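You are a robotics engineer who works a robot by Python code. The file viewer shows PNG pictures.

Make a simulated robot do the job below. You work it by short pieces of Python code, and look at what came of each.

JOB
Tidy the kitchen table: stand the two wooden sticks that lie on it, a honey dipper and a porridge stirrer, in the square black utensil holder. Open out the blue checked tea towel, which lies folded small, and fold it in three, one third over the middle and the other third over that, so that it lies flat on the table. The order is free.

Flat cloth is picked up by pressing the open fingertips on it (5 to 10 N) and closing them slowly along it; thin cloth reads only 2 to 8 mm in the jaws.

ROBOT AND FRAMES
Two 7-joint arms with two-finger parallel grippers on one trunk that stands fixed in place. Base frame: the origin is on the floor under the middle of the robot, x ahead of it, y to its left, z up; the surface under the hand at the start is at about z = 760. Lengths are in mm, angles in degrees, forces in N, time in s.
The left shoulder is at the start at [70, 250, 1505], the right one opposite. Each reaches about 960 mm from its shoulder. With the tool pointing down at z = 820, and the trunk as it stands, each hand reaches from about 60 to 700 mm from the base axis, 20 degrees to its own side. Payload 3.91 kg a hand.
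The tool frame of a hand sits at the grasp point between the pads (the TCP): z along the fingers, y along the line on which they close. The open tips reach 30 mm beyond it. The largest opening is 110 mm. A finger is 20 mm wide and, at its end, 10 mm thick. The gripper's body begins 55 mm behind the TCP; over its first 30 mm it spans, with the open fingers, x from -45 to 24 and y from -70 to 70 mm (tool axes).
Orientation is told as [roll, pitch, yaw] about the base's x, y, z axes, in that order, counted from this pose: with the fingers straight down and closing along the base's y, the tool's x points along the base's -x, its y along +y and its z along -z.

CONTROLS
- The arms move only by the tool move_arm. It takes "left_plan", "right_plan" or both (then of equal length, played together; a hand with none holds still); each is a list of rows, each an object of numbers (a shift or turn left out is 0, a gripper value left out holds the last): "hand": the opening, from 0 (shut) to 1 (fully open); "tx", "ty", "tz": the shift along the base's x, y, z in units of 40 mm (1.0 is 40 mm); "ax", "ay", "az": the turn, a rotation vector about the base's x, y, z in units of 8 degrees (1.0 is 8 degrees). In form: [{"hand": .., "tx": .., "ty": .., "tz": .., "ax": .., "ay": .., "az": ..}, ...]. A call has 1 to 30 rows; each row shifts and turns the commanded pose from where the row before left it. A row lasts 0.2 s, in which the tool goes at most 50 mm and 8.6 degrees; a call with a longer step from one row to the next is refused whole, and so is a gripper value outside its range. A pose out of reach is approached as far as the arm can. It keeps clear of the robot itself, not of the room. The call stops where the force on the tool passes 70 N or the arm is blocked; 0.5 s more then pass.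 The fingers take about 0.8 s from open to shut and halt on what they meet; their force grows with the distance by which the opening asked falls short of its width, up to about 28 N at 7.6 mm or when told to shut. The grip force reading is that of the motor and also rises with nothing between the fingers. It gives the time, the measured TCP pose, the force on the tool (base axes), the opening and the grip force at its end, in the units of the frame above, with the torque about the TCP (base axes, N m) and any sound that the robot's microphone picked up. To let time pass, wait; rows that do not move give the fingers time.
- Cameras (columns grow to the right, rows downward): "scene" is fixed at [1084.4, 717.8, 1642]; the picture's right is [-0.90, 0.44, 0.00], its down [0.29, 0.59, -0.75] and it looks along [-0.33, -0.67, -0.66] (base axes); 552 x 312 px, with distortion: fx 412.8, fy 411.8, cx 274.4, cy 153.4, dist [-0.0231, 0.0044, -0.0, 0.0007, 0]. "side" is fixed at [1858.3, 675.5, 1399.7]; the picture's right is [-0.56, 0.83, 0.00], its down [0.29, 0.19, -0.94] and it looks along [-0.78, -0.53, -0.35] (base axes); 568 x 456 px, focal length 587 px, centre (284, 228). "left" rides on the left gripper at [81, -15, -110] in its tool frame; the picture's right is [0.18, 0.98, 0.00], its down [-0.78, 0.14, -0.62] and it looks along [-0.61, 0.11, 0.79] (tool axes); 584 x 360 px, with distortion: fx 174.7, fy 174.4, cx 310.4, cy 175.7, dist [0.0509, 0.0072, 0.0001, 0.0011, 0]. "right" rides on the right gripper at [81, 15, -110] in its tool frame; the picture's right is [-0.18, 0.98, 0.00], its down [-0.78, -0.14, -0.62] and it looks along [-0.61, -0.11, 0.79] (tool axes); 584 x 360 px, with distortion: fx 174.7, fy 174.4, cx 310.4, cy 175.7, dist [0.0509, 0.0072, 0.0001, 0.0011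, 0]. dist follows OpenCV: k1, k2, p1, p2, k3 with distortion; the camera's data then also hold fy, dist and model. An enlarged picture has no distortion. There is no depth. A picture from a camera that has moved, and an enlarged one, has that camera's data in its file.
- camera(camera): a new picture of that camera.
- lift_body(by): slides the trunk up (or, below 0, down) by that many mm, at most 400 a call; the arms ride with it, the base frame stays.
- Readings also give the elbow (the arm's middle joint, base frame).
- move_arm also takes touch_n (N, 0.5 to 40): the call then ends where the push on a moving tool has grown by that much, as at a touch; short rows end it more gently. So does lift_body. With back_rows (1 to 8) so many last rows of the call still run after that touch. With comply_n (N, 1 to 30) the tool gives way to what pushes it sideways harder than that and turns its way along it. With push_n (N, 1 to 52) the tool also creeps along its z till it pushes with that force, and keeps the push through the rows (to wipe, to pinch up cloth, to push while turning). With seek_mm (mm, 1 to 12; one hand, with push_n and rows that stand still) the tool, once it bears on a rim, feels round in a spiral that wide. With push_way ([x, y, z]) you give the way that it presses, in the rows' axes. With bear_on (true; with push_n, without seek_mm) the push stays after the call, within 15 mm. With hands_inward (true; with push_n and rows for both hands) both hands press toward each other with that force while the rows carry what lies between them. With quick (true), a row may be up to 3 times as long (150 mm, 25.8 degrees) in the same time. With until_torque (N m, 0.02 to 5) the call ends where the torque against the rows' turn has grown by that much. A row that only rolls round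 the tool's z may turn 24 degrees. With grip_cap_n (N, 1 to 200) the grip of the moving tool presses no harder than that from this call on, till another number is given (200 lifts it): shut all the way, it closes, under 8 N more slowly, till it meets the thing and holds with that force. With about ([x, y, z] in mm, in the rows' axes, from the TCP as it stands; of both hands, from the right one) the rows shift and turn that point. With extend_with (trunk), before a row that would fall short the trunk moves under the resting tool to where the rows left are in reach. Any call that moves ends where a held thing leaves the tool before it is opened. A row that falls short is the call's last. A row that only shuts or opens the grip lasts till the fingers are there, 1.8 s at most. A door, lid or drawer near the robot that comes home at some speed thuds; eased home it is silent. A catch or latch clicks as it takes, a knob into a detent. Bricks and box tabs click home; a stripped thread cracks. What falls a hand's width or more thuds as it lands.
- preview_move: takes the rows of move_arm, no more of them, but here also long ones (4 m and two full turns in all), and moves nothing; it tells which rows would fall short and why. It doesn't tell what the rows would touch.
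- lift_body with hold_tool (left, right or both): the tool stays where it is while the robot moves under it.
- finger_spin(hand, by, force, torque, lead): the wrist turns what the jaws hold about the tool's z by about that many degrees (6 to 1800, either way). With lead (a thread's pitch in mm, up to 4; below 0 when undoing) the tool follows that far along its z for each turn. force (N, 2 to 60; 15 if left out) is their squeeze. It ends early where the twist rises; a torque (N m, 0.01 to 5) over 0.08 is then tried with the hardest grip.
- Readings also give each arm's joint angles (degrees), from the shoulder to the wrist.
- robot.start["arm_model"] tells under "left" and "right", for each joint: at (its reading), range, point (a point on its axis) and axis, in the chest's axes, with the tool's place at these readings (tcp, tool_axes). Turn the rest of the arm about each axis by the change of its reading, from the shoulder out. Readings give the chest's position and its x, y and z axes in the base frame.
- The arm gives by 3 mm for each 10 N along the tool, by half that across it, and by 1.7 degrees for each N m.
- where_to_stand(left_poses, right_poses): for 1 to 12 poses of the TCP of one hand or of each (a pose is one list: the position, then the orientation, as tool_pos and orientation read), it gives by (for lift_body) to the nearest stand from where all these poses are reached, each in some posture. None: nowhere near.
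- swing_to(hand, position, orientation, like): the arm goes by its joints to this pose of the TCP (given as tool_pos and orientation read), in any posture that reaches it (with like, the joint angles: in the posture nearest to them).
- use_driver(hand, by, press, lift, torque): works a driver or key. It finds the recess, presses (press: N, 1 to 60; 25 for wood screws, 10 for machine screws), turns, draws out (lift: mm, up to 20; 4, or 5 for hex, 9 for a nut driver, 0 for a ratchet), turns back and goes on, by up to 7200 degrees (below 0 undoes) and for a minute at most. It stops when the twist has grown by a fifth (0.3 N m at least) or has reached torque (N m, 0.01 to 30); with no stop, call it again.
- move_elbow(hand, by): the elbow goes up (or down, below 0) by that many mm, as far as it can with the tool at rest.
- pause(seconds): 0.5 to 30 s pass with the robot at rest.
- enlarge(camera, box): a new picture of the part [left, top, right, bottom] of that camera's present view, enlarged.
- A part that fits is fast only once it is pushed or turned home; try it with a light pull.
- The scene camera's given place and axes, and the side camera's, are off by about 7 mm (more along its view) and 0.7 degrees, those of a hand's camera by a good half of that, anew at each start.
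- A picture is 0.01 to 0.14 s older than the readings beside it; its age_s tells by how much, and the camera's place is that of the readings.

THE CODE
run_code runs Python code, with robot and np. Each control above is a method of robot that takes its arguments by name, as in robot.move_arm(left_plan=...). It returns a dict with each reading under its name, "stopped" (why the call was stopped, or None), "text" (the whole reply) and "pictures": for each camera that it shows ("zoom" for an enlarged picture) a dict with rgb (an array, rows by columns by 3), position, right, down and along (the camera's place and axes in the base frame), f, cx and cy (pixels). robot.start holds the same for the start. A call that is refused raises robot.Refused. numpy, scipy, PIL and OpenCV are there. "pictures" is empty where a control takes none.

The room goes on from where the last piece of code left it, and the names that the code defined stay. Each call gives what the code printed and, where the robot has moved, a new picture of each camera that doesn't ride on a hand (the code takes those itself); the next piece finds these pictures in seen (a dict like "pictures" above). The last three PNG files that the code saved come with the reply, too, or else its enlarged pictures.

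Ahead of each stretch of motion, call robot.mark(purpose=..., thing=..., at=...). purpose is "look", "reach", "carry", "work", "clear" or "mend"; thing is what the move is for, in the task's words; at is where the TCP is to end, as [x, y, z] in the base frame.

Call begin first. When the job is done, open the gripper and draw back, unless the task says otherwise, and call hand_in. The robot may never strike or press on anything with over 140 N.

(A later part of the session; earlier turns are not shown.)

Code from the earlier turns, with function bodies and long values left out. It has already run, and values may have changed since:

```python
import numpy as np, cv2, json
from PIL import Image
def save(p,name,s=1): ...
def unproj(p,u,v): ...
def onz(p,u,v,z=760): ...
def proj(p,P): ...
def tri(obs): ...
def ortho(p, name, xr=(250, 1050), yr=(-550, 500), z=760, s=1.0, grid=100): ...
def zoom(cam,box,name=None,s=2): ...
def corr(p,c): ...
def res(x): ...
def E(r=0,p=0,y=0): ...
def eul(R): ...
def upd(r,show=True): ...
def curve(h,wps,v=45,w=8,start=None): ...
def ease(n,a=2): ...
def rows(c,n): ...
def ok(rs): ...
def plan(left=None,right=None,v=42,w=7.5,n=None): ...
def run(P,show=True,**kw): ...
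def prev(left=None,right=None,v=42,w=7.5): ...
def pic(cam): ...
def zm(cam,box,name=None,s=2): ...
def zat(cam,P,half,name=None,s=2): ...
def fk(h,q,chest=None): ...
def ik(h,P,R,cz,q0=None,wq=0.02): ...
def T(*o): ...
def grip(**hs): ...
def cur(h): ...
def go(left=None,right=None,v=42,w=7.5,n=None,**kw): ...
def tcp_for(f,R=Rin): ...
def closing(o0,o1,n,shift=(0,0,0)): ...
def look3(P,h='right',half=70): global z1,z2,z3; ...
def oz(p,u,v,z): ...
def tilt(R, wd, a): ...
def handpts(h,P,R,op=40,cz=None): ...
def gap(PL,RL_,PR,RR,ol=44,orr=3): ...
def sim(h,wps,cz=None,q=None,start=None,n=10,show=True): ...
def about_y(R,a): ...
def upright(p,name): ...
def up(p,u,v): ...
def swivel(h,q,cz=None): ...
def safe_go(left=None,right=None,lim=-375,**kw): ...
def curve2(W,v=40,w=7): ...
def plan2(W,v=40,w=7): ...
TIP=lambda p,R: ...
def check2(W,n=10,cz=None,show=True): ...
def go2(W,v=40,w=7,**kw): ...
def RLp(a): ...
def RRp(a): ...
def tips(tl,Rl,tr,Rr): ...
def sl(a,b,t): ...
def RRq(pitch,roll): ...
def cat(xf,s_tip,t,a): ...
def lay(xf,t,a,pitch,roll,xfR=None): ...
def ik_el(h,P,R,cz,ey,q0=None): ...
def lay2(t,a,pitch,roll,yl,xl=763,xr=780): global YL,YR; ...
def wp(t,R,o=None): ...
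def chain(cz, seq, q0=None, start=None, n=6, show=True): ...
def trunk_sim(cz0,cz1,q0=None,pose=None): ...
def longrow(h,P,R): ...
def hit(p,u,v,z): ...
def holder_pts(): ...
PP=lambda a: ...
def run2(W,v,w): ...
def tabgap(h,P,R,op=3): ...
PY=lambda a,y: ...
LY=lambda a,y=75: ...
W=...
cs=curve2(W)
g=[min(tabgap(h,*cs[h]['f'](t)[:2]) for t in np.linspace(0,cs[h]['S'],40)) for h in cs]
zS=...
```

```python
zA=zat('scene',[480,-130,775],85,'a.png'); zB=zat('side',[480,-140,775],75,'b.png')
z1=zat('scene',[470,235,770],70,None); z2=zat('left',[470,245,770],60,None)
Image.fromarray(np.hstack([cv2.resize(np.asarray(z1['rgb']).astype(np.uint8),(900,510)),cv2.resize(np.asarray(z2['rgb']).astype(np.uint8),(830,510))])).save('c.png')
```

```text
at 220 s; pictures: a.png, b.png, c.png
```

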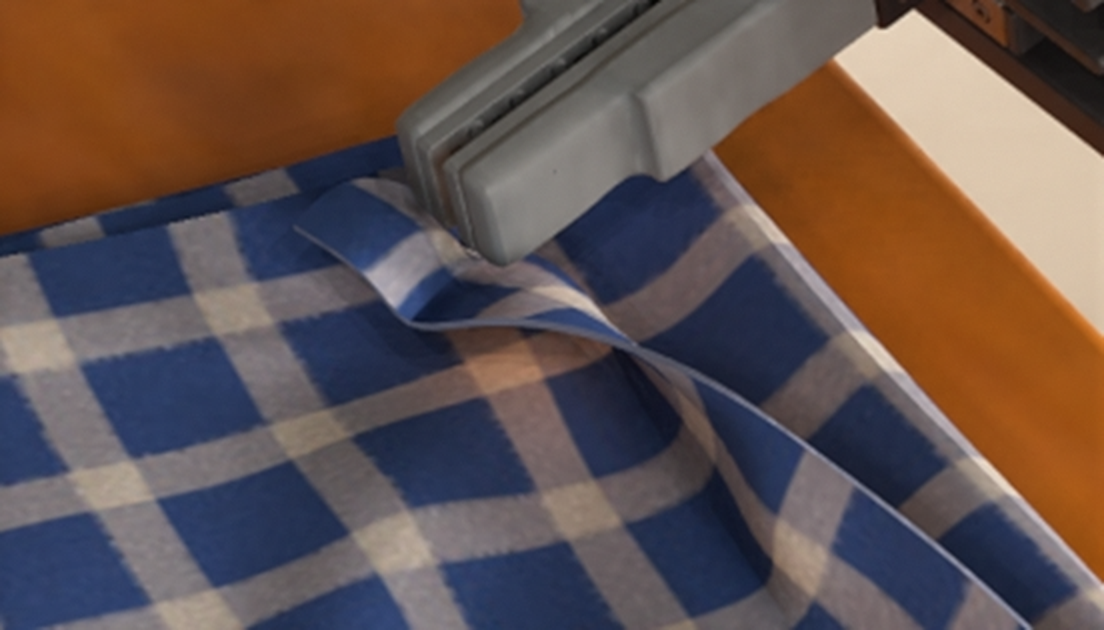

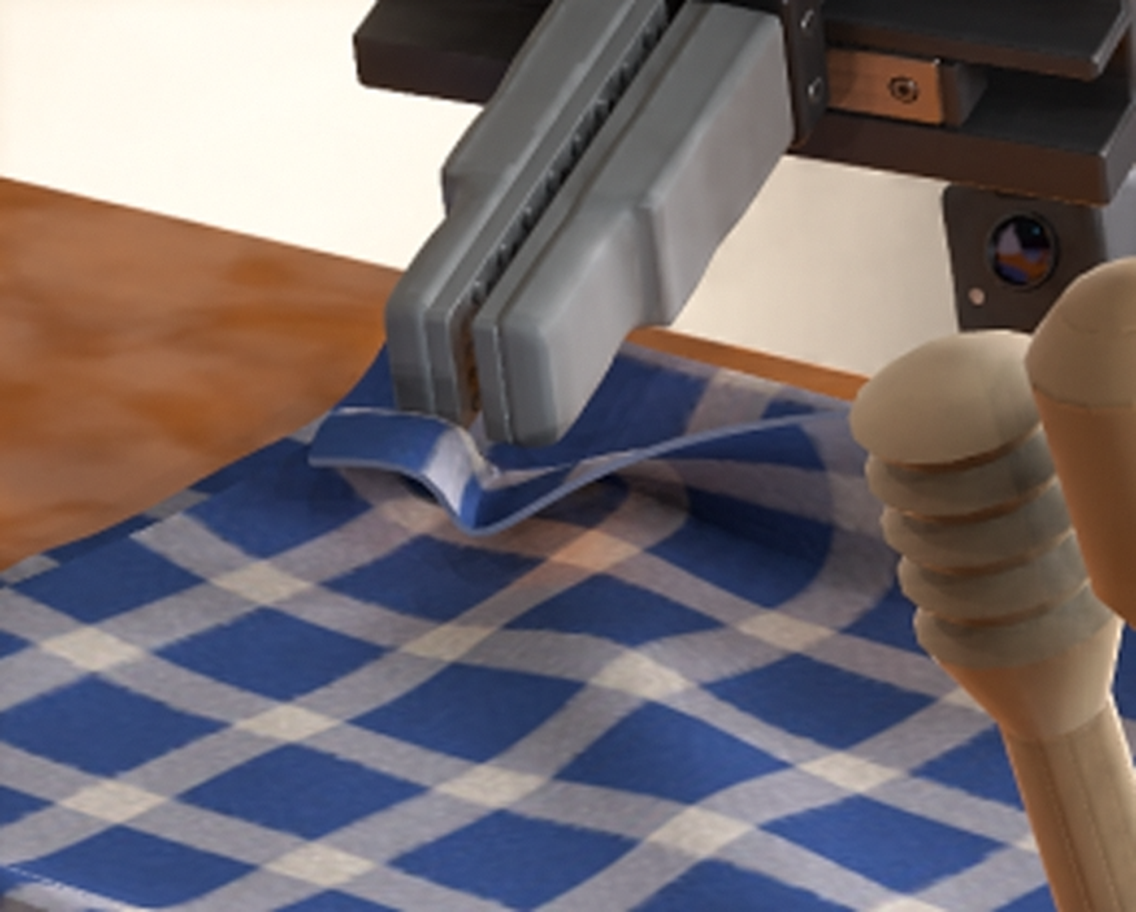

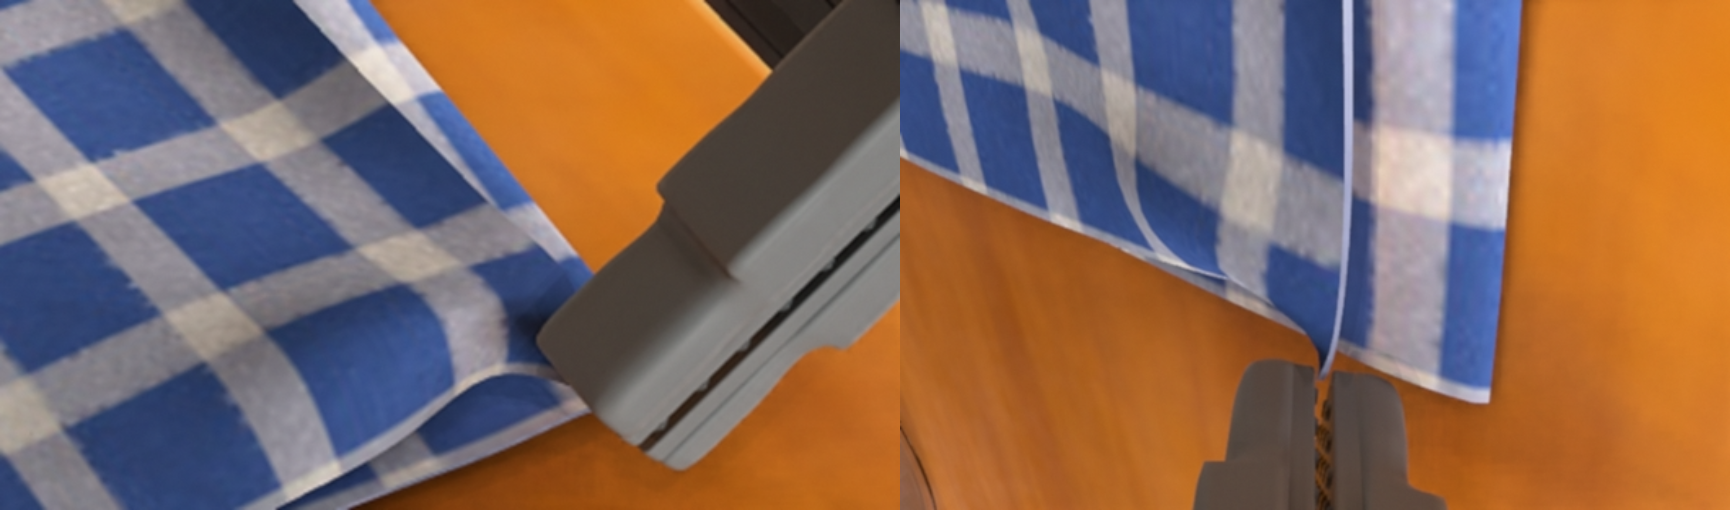

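```python
Rw=[wp([488,-153.5,788],PY(72,8),12/110),wp([484,-153,793],PY(70,8),24/110),wp([484,-140,815],PY(55,6),24/110),wp([500,-105,822],PY(24,2),24/110)]
c=curve('right',Rw); print([tabgap('right',*c['f'](t)[:2],24) for t in np.linspace(0,c['S'],10)])
o=sim('right',Rw,n=5); print(robot.preview_move(right_plan=rows(c,20))['text'])
print(gap(*cur('left')[:2],Rw[-1][0],Rw[-1][1],2,24))
robot.mark(purpose='clear',thing='blue checked tea towel',at=list(Rw[-1][0].round()))
r=safe_go(right=Rw,v=10,w=5)
zA=zat('scene',[480,-130,775],85,'a.png'); zB=zat('side',[480,-140,775],75,'b.png'); zC=zat('right',[475,-135,772],85,'c.png')
```

```text
[29, 50, 64, 76, 86, 97, 107, 112, 117, 120]
   r [ 458. -148.  825.] [-23.  -1. -13. 119. -12. -36.   7.] 0.0 [ -69. -240.  900.]
   r [ 463. -135.  838.] [-18.  -5. -14. 121. -13. -57.   5.] 0.0 [ -36. -209.  891.]
   r [ 473. -121.  846.] [-11. -10. -14. 120. -15. -75.   4.] 0.0 [  12. -177.  885.]
   r [ 488. -105.  849.] [ -3. -14. -13. 115. -17. -90.   3.] 0.0 [  68. -148.  888.]
every row is in reach
203.3
sim elbow y min -253.0 end [ -3. -14. -13. 115. -17. -91.   4.] [  68. -150.  887.] err 0.0
t 223.0 stopped: None
  left [448.9, 269.1, 795.6] [-44.0, -10.6, 79.5] F [-0.2, 0.1, -1.0] open 0.9 gf 27.3 elb [63.0, 533.7, 990.8]
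  right [485.0, -104.8, 848.6] [-0.1, -24.3, 2.1] F [0.6, -0.3, 0.2] open 23.8 gf 0.3 elb [69.6, -175.3, 882.3]
   ["right joints allow a turn about the tool's z of: [0.0, -300.0]", 'stops so far: 1']
at 223 s; pictures: scene, side, a.png, b.png, c.png
```

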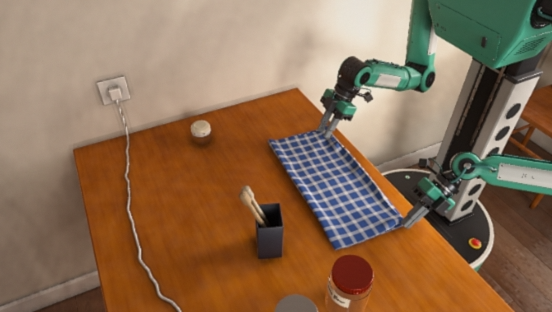

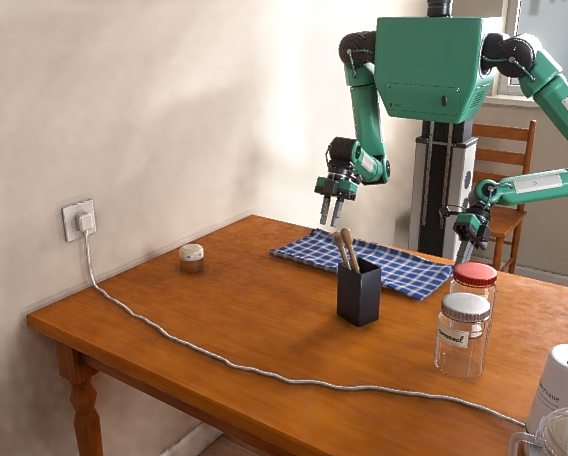

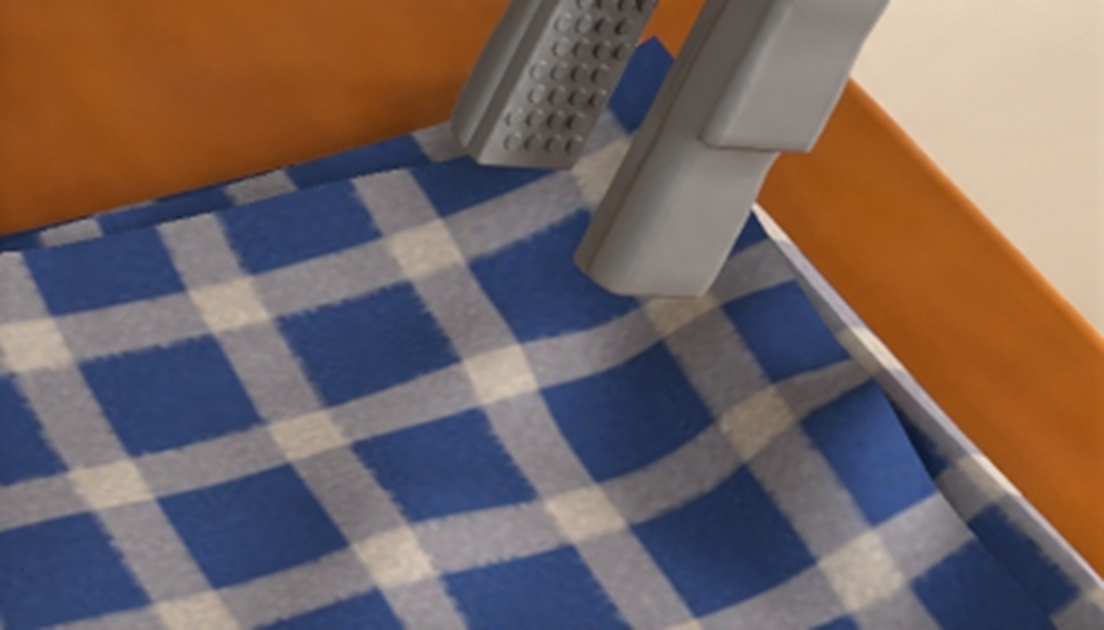

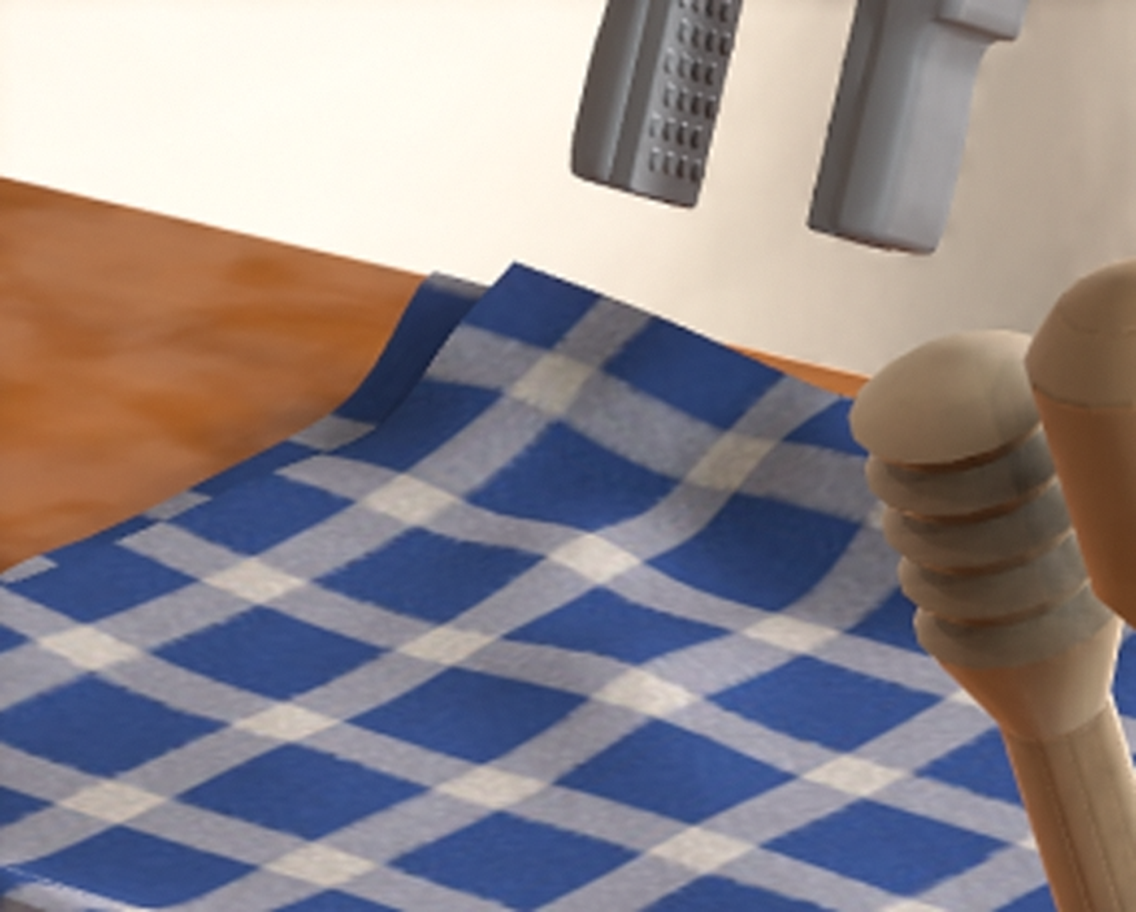

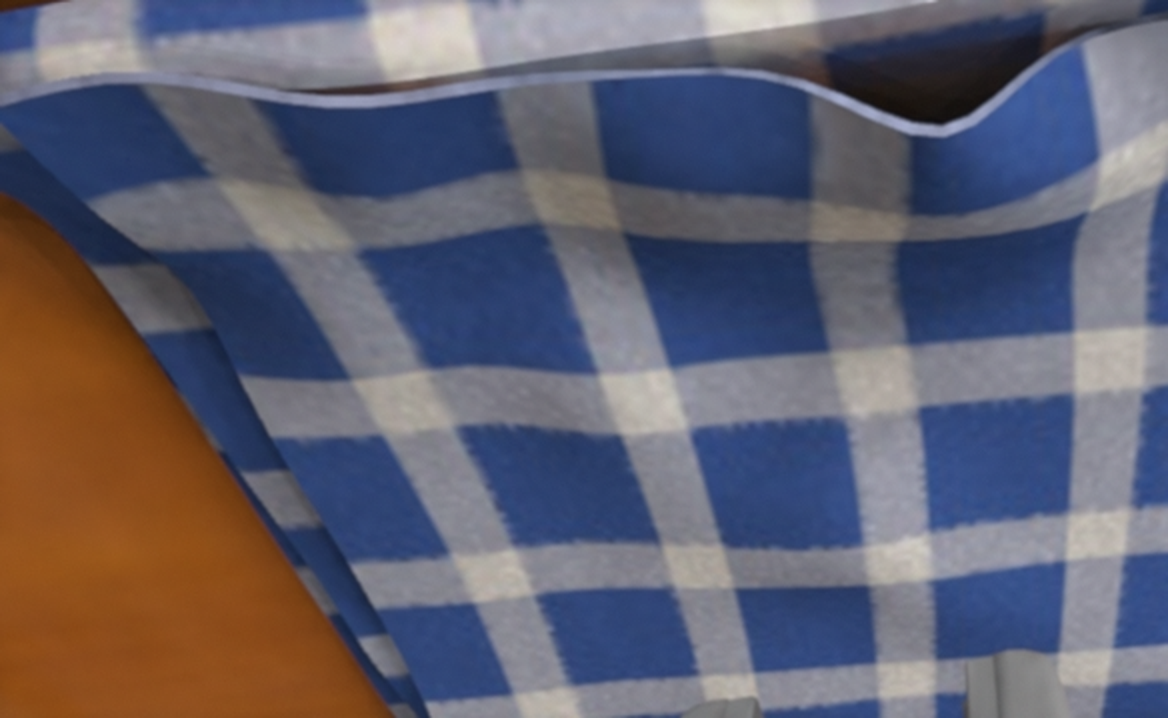

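```python
Lw=[wp([467,268.5,774.5],LY(45),12/110),wp([462,273,779],LY(45),24/110),wp([445,290,805],LY(42),34/110),wp([440,305,850],LY(34,65),40/110)]
c=curve('left',Lw); print([tabgap('left',*c['f'](t)[:2],24) for t in np.linspace(0,c['S'],10)])
o=sim('left',Lw,n=4); print(robot.preview_move(left_plan=rows(c,20))['text'])
robot.mark(purpose='clear',thing='blue checked tea towel',at=list(Lw[-1][0].round()))
r=go(left=Lw,v=11,w=5)
zat('side',[550,30,770],290,'a.png'); zS=zm('scene',[235,100,430,270],'b.png'); ortho(zS,'o1.png',xr=(380,720),yr=(-260,310),z=763,s=2,grid=50)
```

```text
[42, 50, 61, 73, 84, 94, 104, 113, 122, 132]
   l [426. 288. 823.] [ -7.  53. -38. 126.  -4. -59. 138.] 0.0 [  56.  562. 1024.]
   l [424. 299. 850.] [ -4.  57. -37. 129.   6. -63. 135.] 0.0 [  70.  581. 1049.]
   l [423. 305. 875.] [  1.  61. -38. 132.  15. -67. 126.] 0.0 [  89.  595. 1071.]
every row is in reach
t 225.5 stopped: None
  left [423.3, 306.4, 874.3] [-31.5, -14.1, 69.0] F [0.3, 0.1, -0.2] open 38.5 gf 0.1 elb [90.7, 594.7, 1071.9]
  right [485.3, -104.6, 849.0] [-0.1, -24.5, 2.0] F [0.4, 0.1, 0.5] open 23.8 gf 0.0 elb [69.9, -174.0, 881.0]
   ["left joints allow a turn about the tool's z of: [330.0, -120.0]", 'stops so far: 1']
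at 226 s; pictures: scene, side, a.png, b.png, o1.png
```

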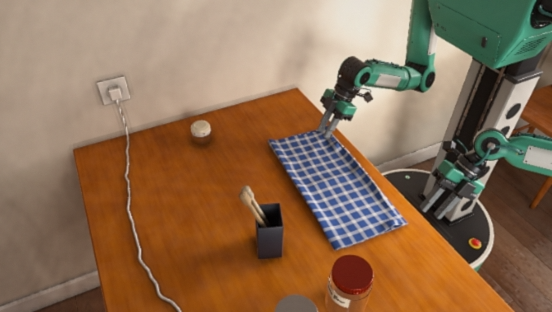

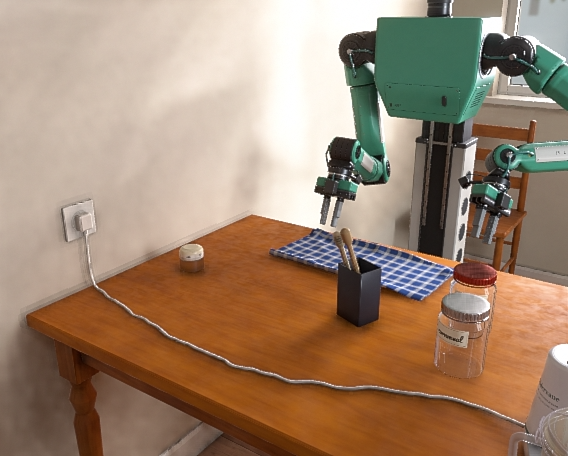

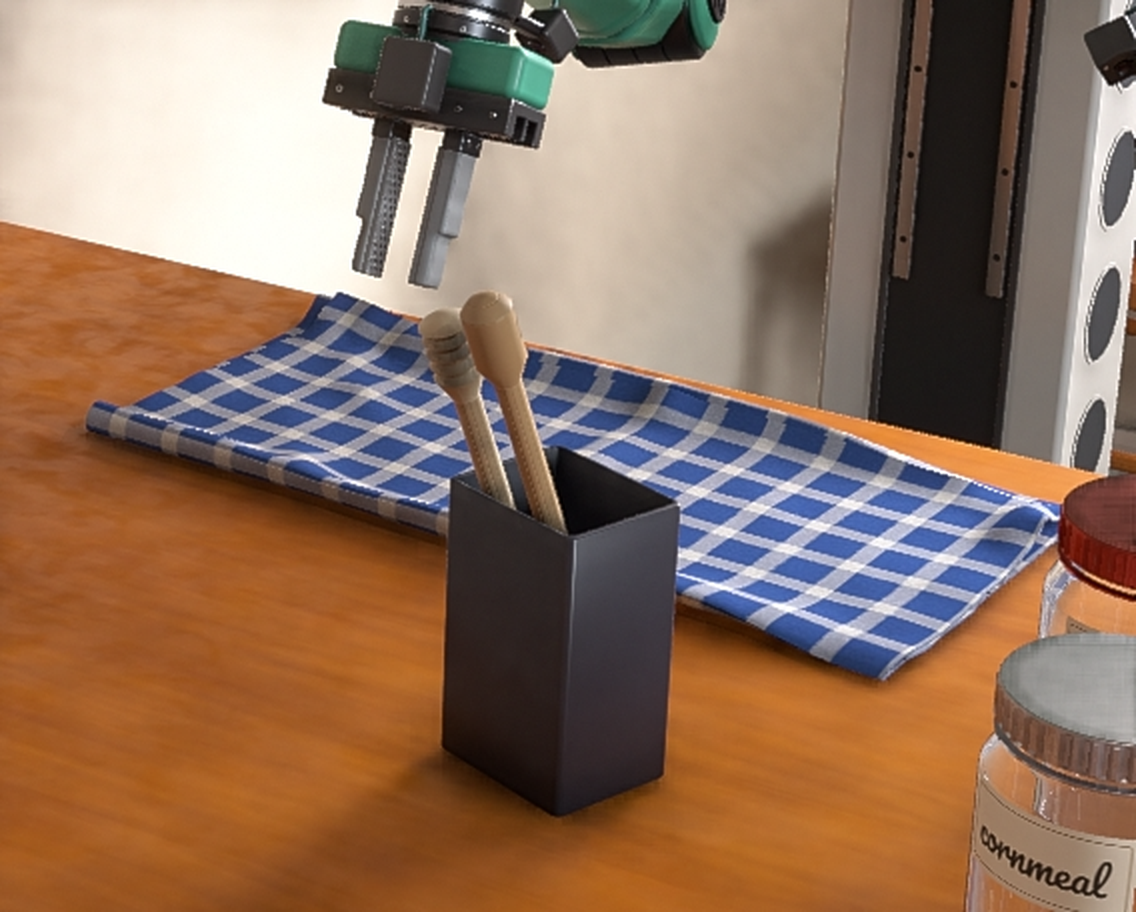

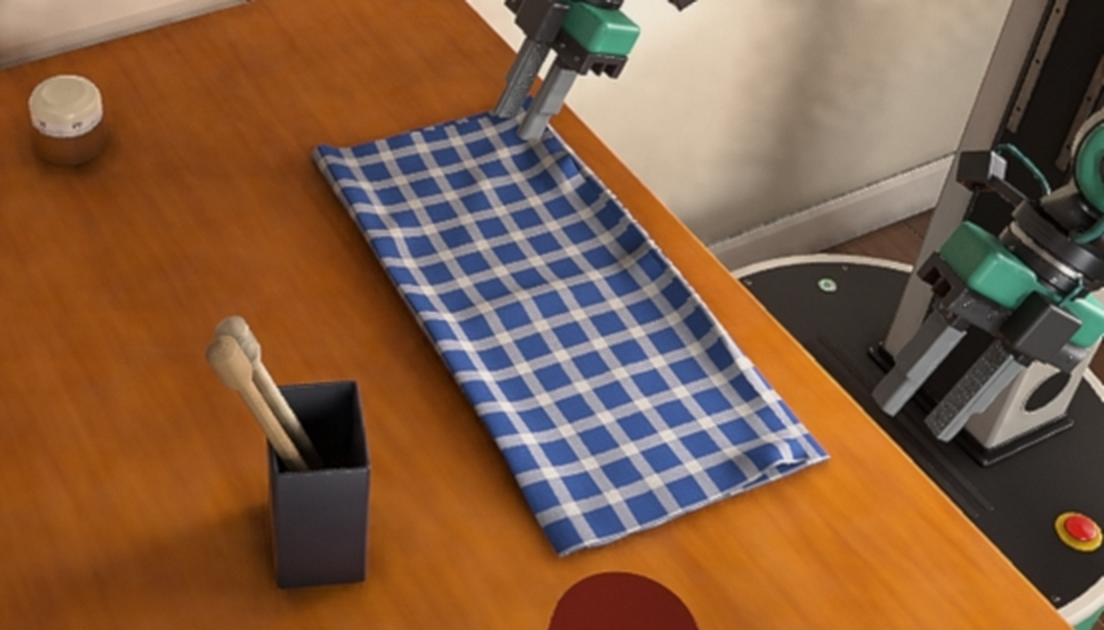

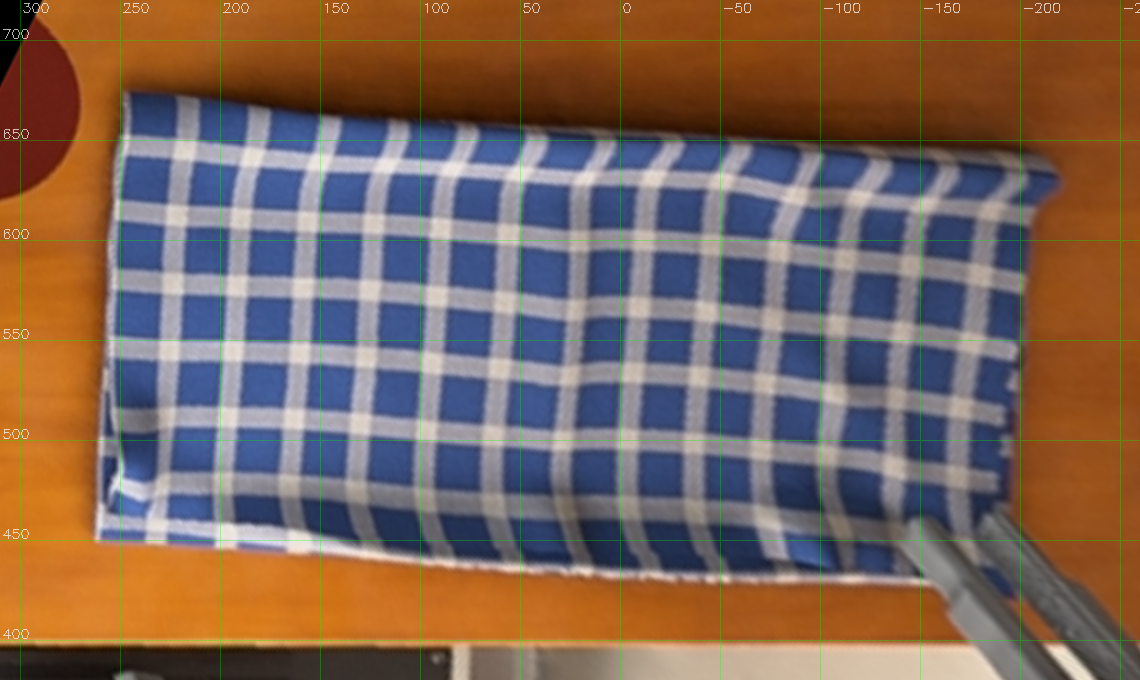

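```python
zA=zat('scene',[540,-130,770],150,'a.png'); zB=zat('side',[540,-130,770],150,'b.png')
pL=pic('left'); pR=pic('right')
Image.fromarray(np.vstack([cv2.resize(np.asarray(p['rgb']).astype(np.uint8),(1168,720),interpolation=cv2.INTER_CUBIC) for p in (pL,pR)])).save('c.png')
```

```text
at 226 s; pictures: a.png, b.png, c.png
```

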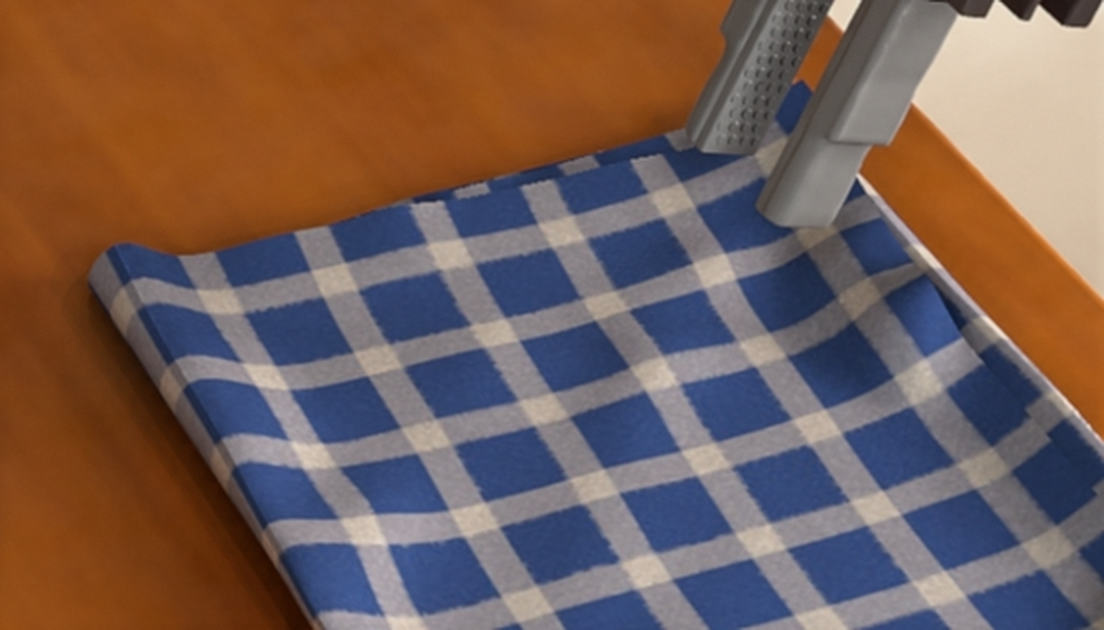

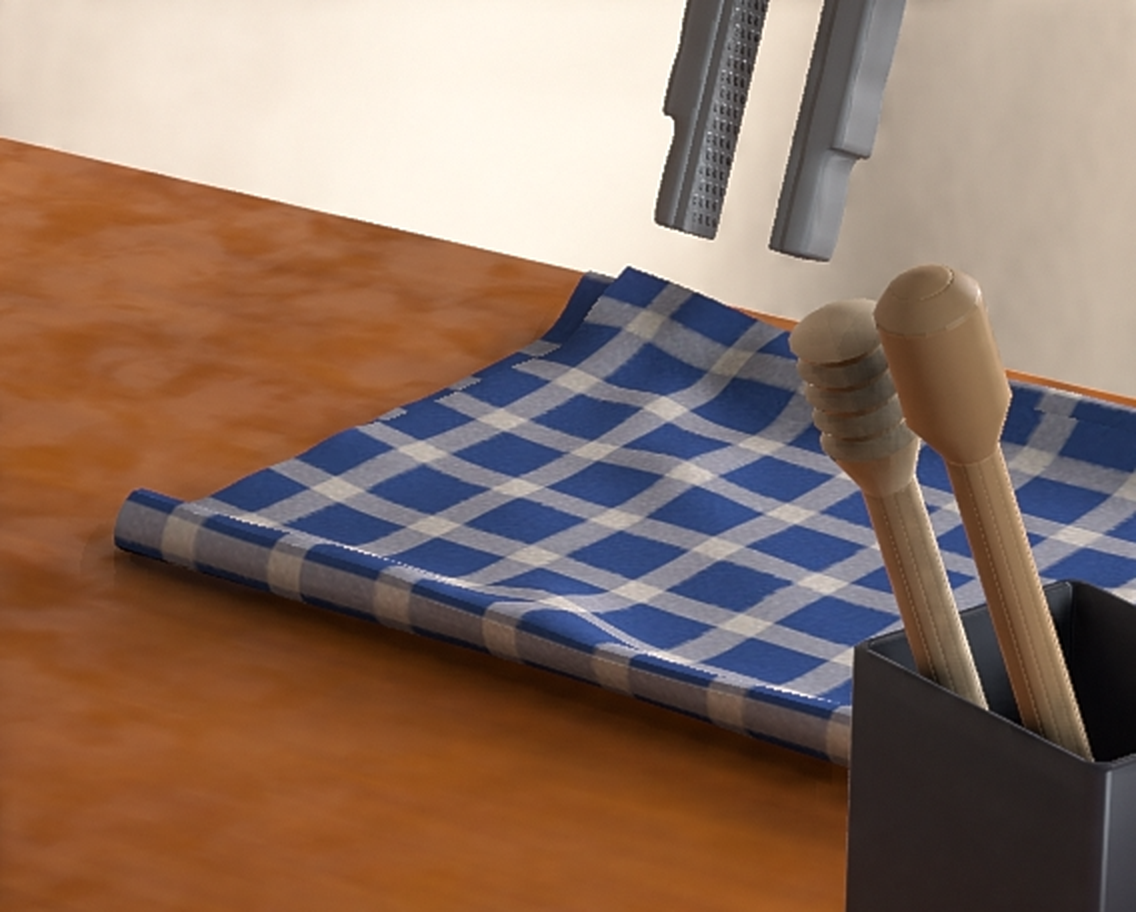

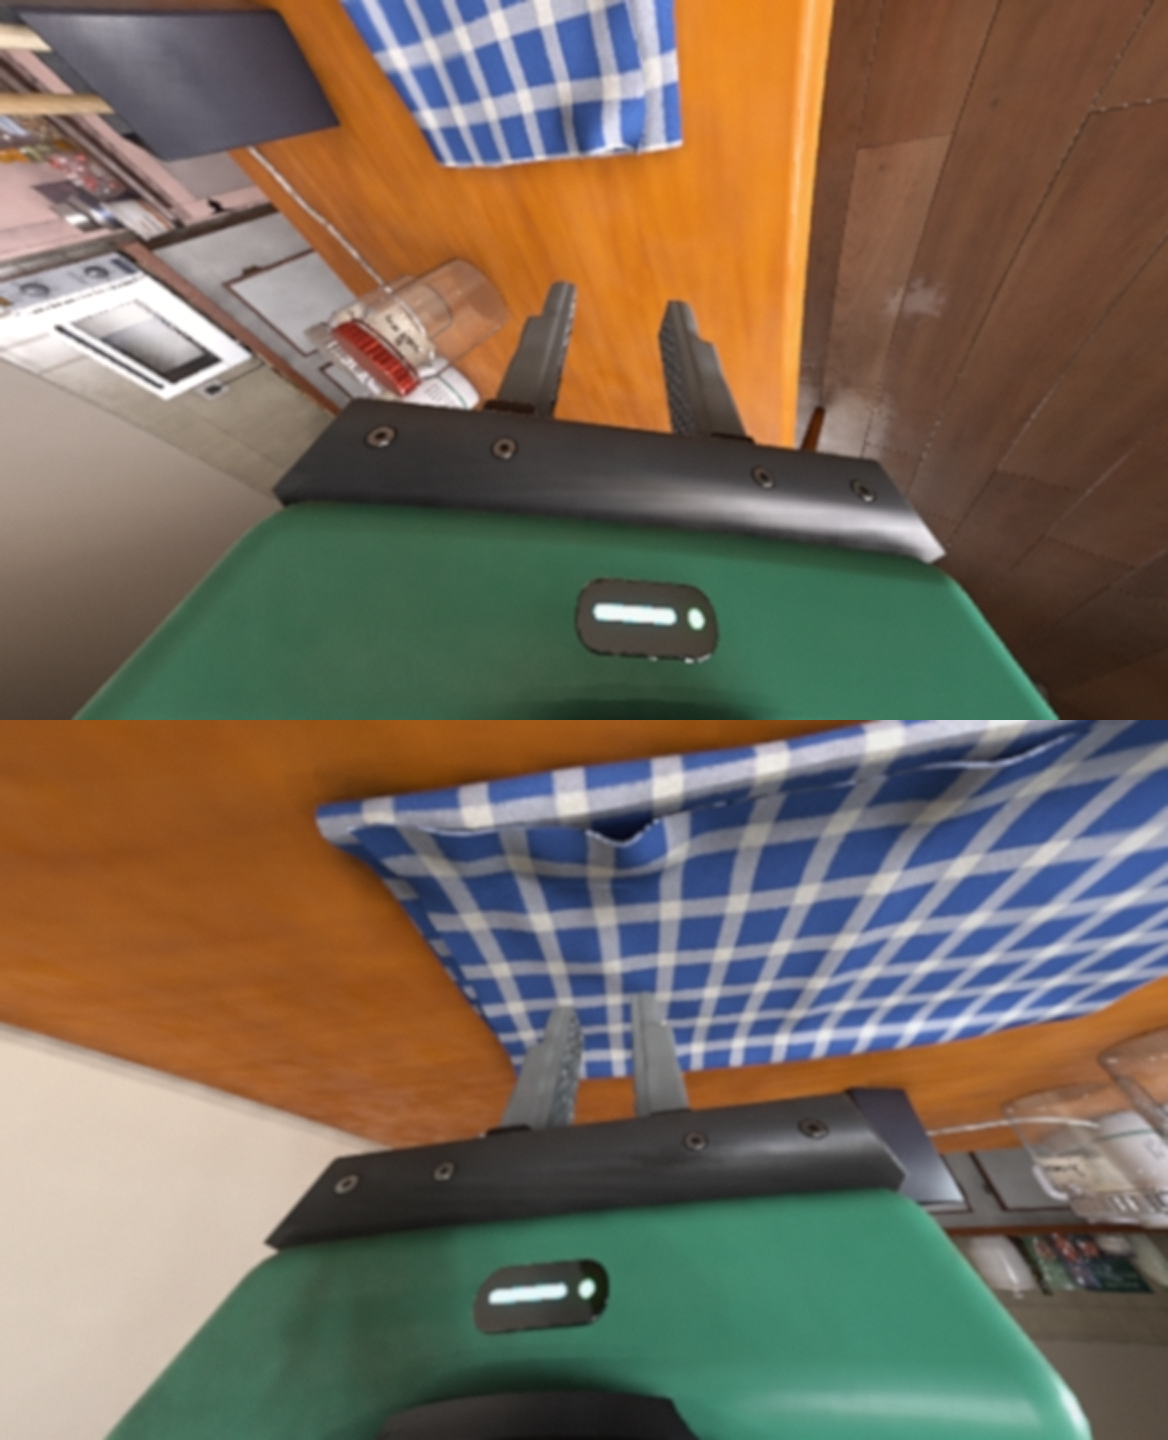

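```python
print('right top corner',T((zA,803,82),(zB,629,267)))
print('far loop top, right end',T((zA,120,243),(zB,138,490)))
print('far loop top, 3rd stripe',T((zA,225,440),(zB,402,568)))
print('mid stripe crossing (flat ref)',T((zA,450,252),(zB,420,450)))
print('first stripe, 2nd col', T((zA,815,237),(zB,733,362)))
zC=zat('right',[440,-90,775],130,'c.png')
zD=zat('side',[860,150,900],130,'a.png'); zE=zat('scene',[830,150,880],130,'b.png')
```

```text
right top corner (array([ 433.87469671, -178.03059675,  780.72005601]), [array([0.1, 0.4]), array([-0.1, -0.2])])
far loop top, right end (array([ 635.8014822 , -202.97184451,  776.99077381]), [array([0.4, 0.8]), array([-0.5, -0.6])])
far loop top, 3rd stripe (array([ 648.74588119, -113.76615812,  781.72829973]), [array([1.2, 2.4]), array([-1.8, -1.9])])
mid stripe crossing (flat ref) (array([ 550.15663614, -171.81681403,  766.00499133]), [array([0.1, 0.3]), array([-0.1, -0.1])])
first stripe, 2nd col (array([ 460.09214091, -128.33585029,  771.23122896]), [array([-0.1, -0.1]), array([0.2, 0.2])])
at 226 s; pictures: c.png, a.png, b.png
```

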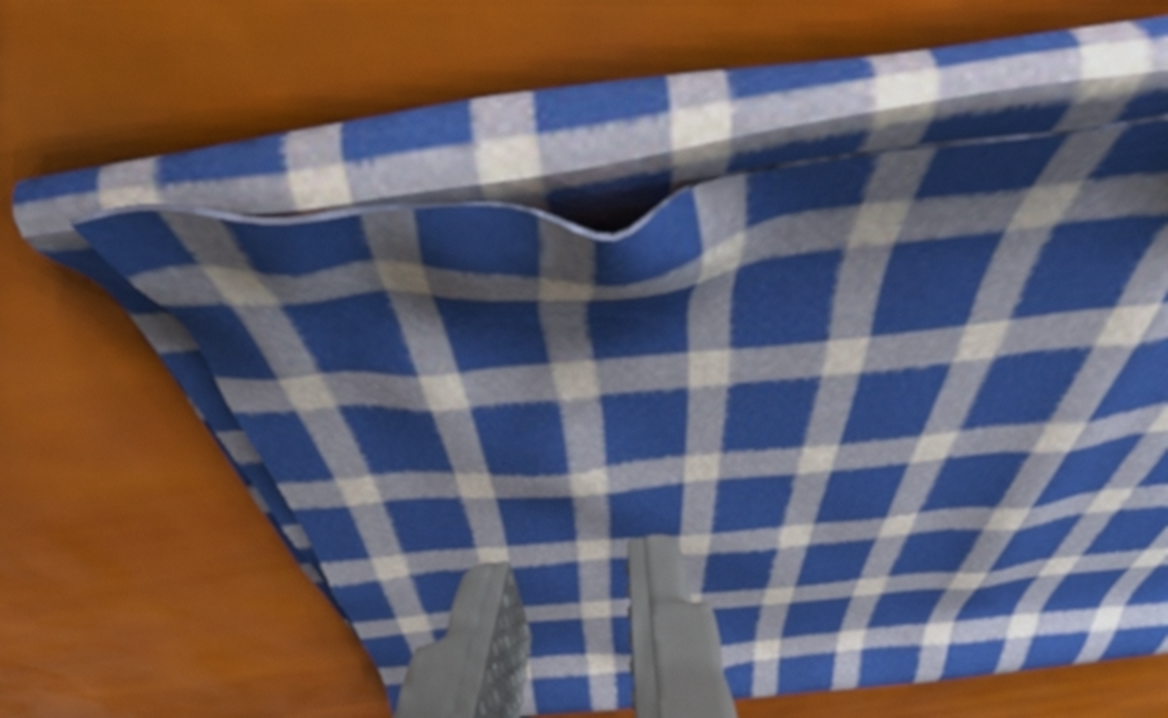

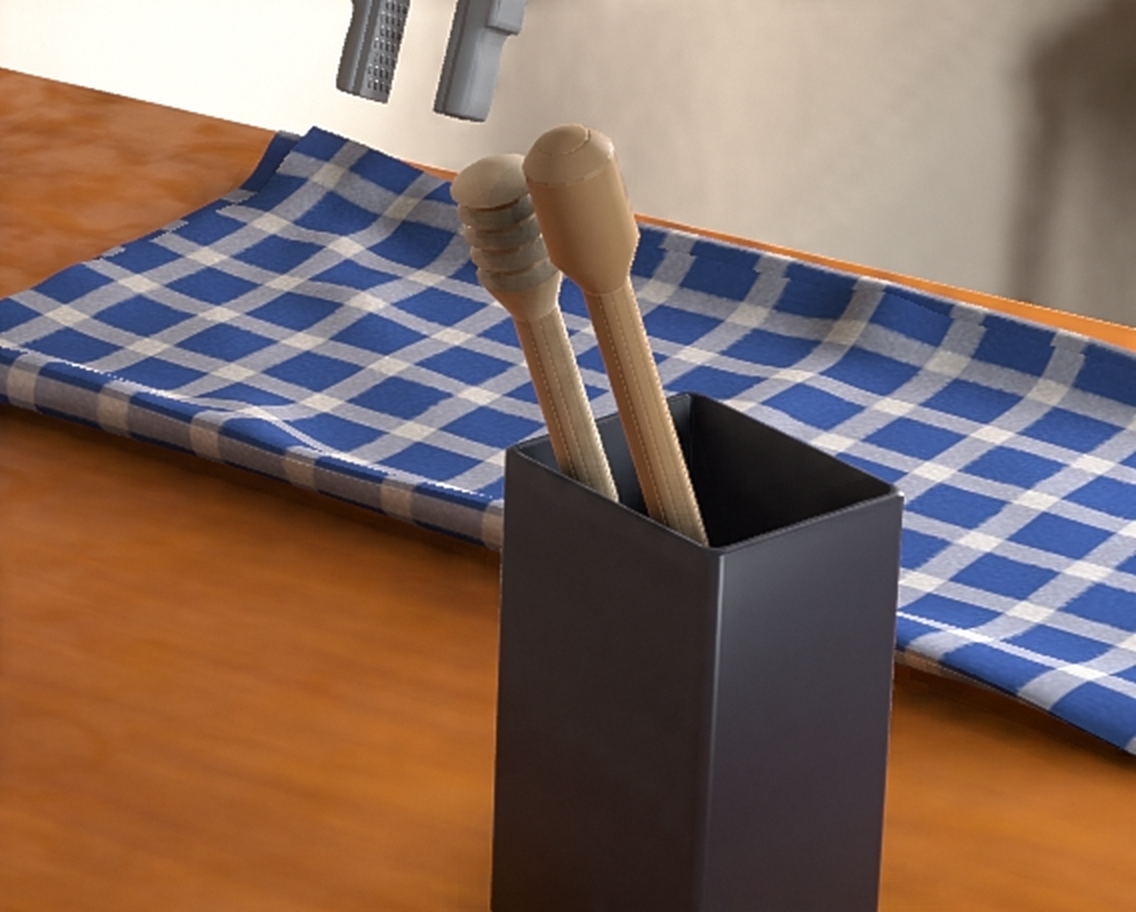

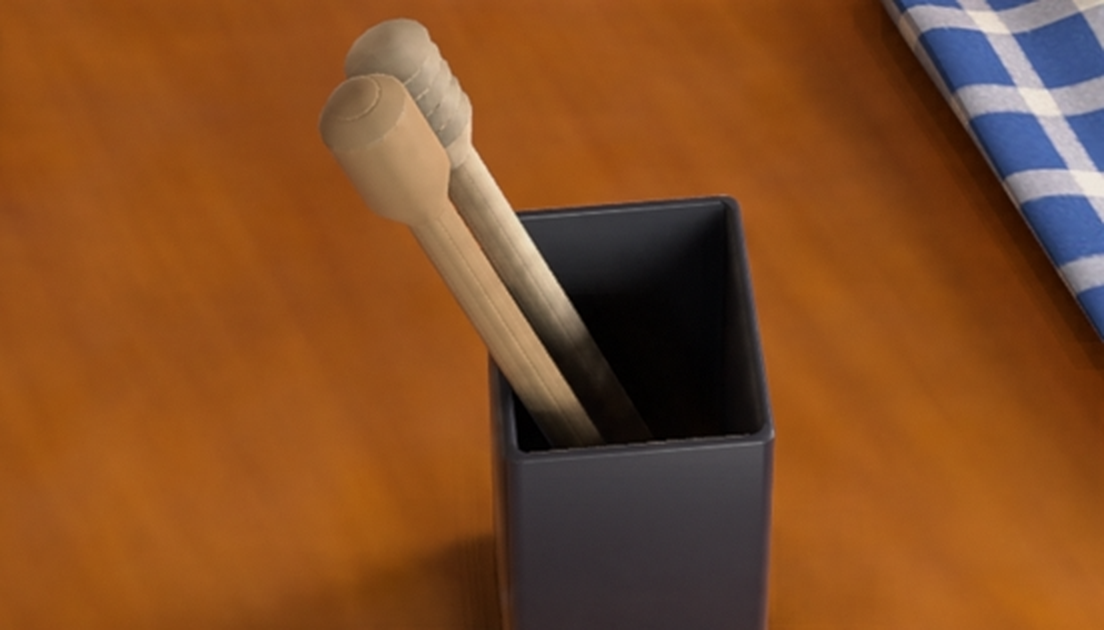

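```python
Lw=[wp([425,305,935],LY(28,50),1.0)]
Rw=[wp([470,-140,880],PY(26,4),0.6),wp([425,-195,935],PY(28,6),1.0)]
o=sim('left',Lw,n=3); o=sim('right',Rw,n=5)
print(robot.preview_move(left_plan=rows(curve('left',Lw),12),right_plan=rows(curve('right',Rw),12))['text'])
robot.mark(purpose='clear',thing='blue checked tea towel',at=list(Rw[-1][0].round()))
r=safe_go(left=Lw,right=Rw,v=30,w=6)
zat('side',[600,30,800],330,'a.png'); zS=zm('scene',[215,90,440,280],'b.png'); ortho(zS,'o1.png',xr=(380,720),yr=(-260,310),z=763,s=2,grid=50)
```

```text
l [417. 305. 918.] [  6.  65. -38. 137.  24. -73. 119.] 0.0 [ 105.  607. 1097.]
   l [411. 305. 961.] [ 12.  68. -37. 141.  34. -79. 111.] 0.0 [ 120.  616. 1119.]
   r [ 471. -124.  883.] [ -3.  -9. -15. 122. -13. -96.   5.] 0.0 [  69. -184.  880.]
   r [ 453. -145.  912.] [  -4.   -7.  -14.  129.  -11. -100.    3.] 0.0 [  63. -194.  879.]
   r [ 433. -169.  939.] [  -5.   -5.  -11.  135.   -8. -104.    0.] 0.0 [  58. -209.  877.]
   r [ 411. -196.  961.] [  -5.   -4.   -8.  141.   -5. -108.   -2.] 0.5 [  53. -222.  876.]
every row is in reach
sim elbow y min -227.0 end [  -5.   -3.   -8.  141.   -4. -108.   -1.] [  53. -227.  876.] err 0.5
t 227.5 stopped: None
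  left [410.2, 305.7, 960.7] [-22.2, -17.8, 53.8] F [0.1, -0.5, 0.4] open 109.8 gf 0.0 elb [121.9, 617.0, 1120.0]
  right [409.5, -195.8, 961.1] [-0.1, -28.1, 6.2] F [0.7, -0.4, -0.1] open 109.9 gf 0.1 elb [47.5, -220.2, 878.2]
   ["left joints allow a turn about the tool's z of: [300.0, -140.0]", "right joints allow a turn about the tool's z of: [10.0, -290.0]", 'stops so far: 1']
at 227 s; pictures: scene, side, a.png, b.png, o1.png
```

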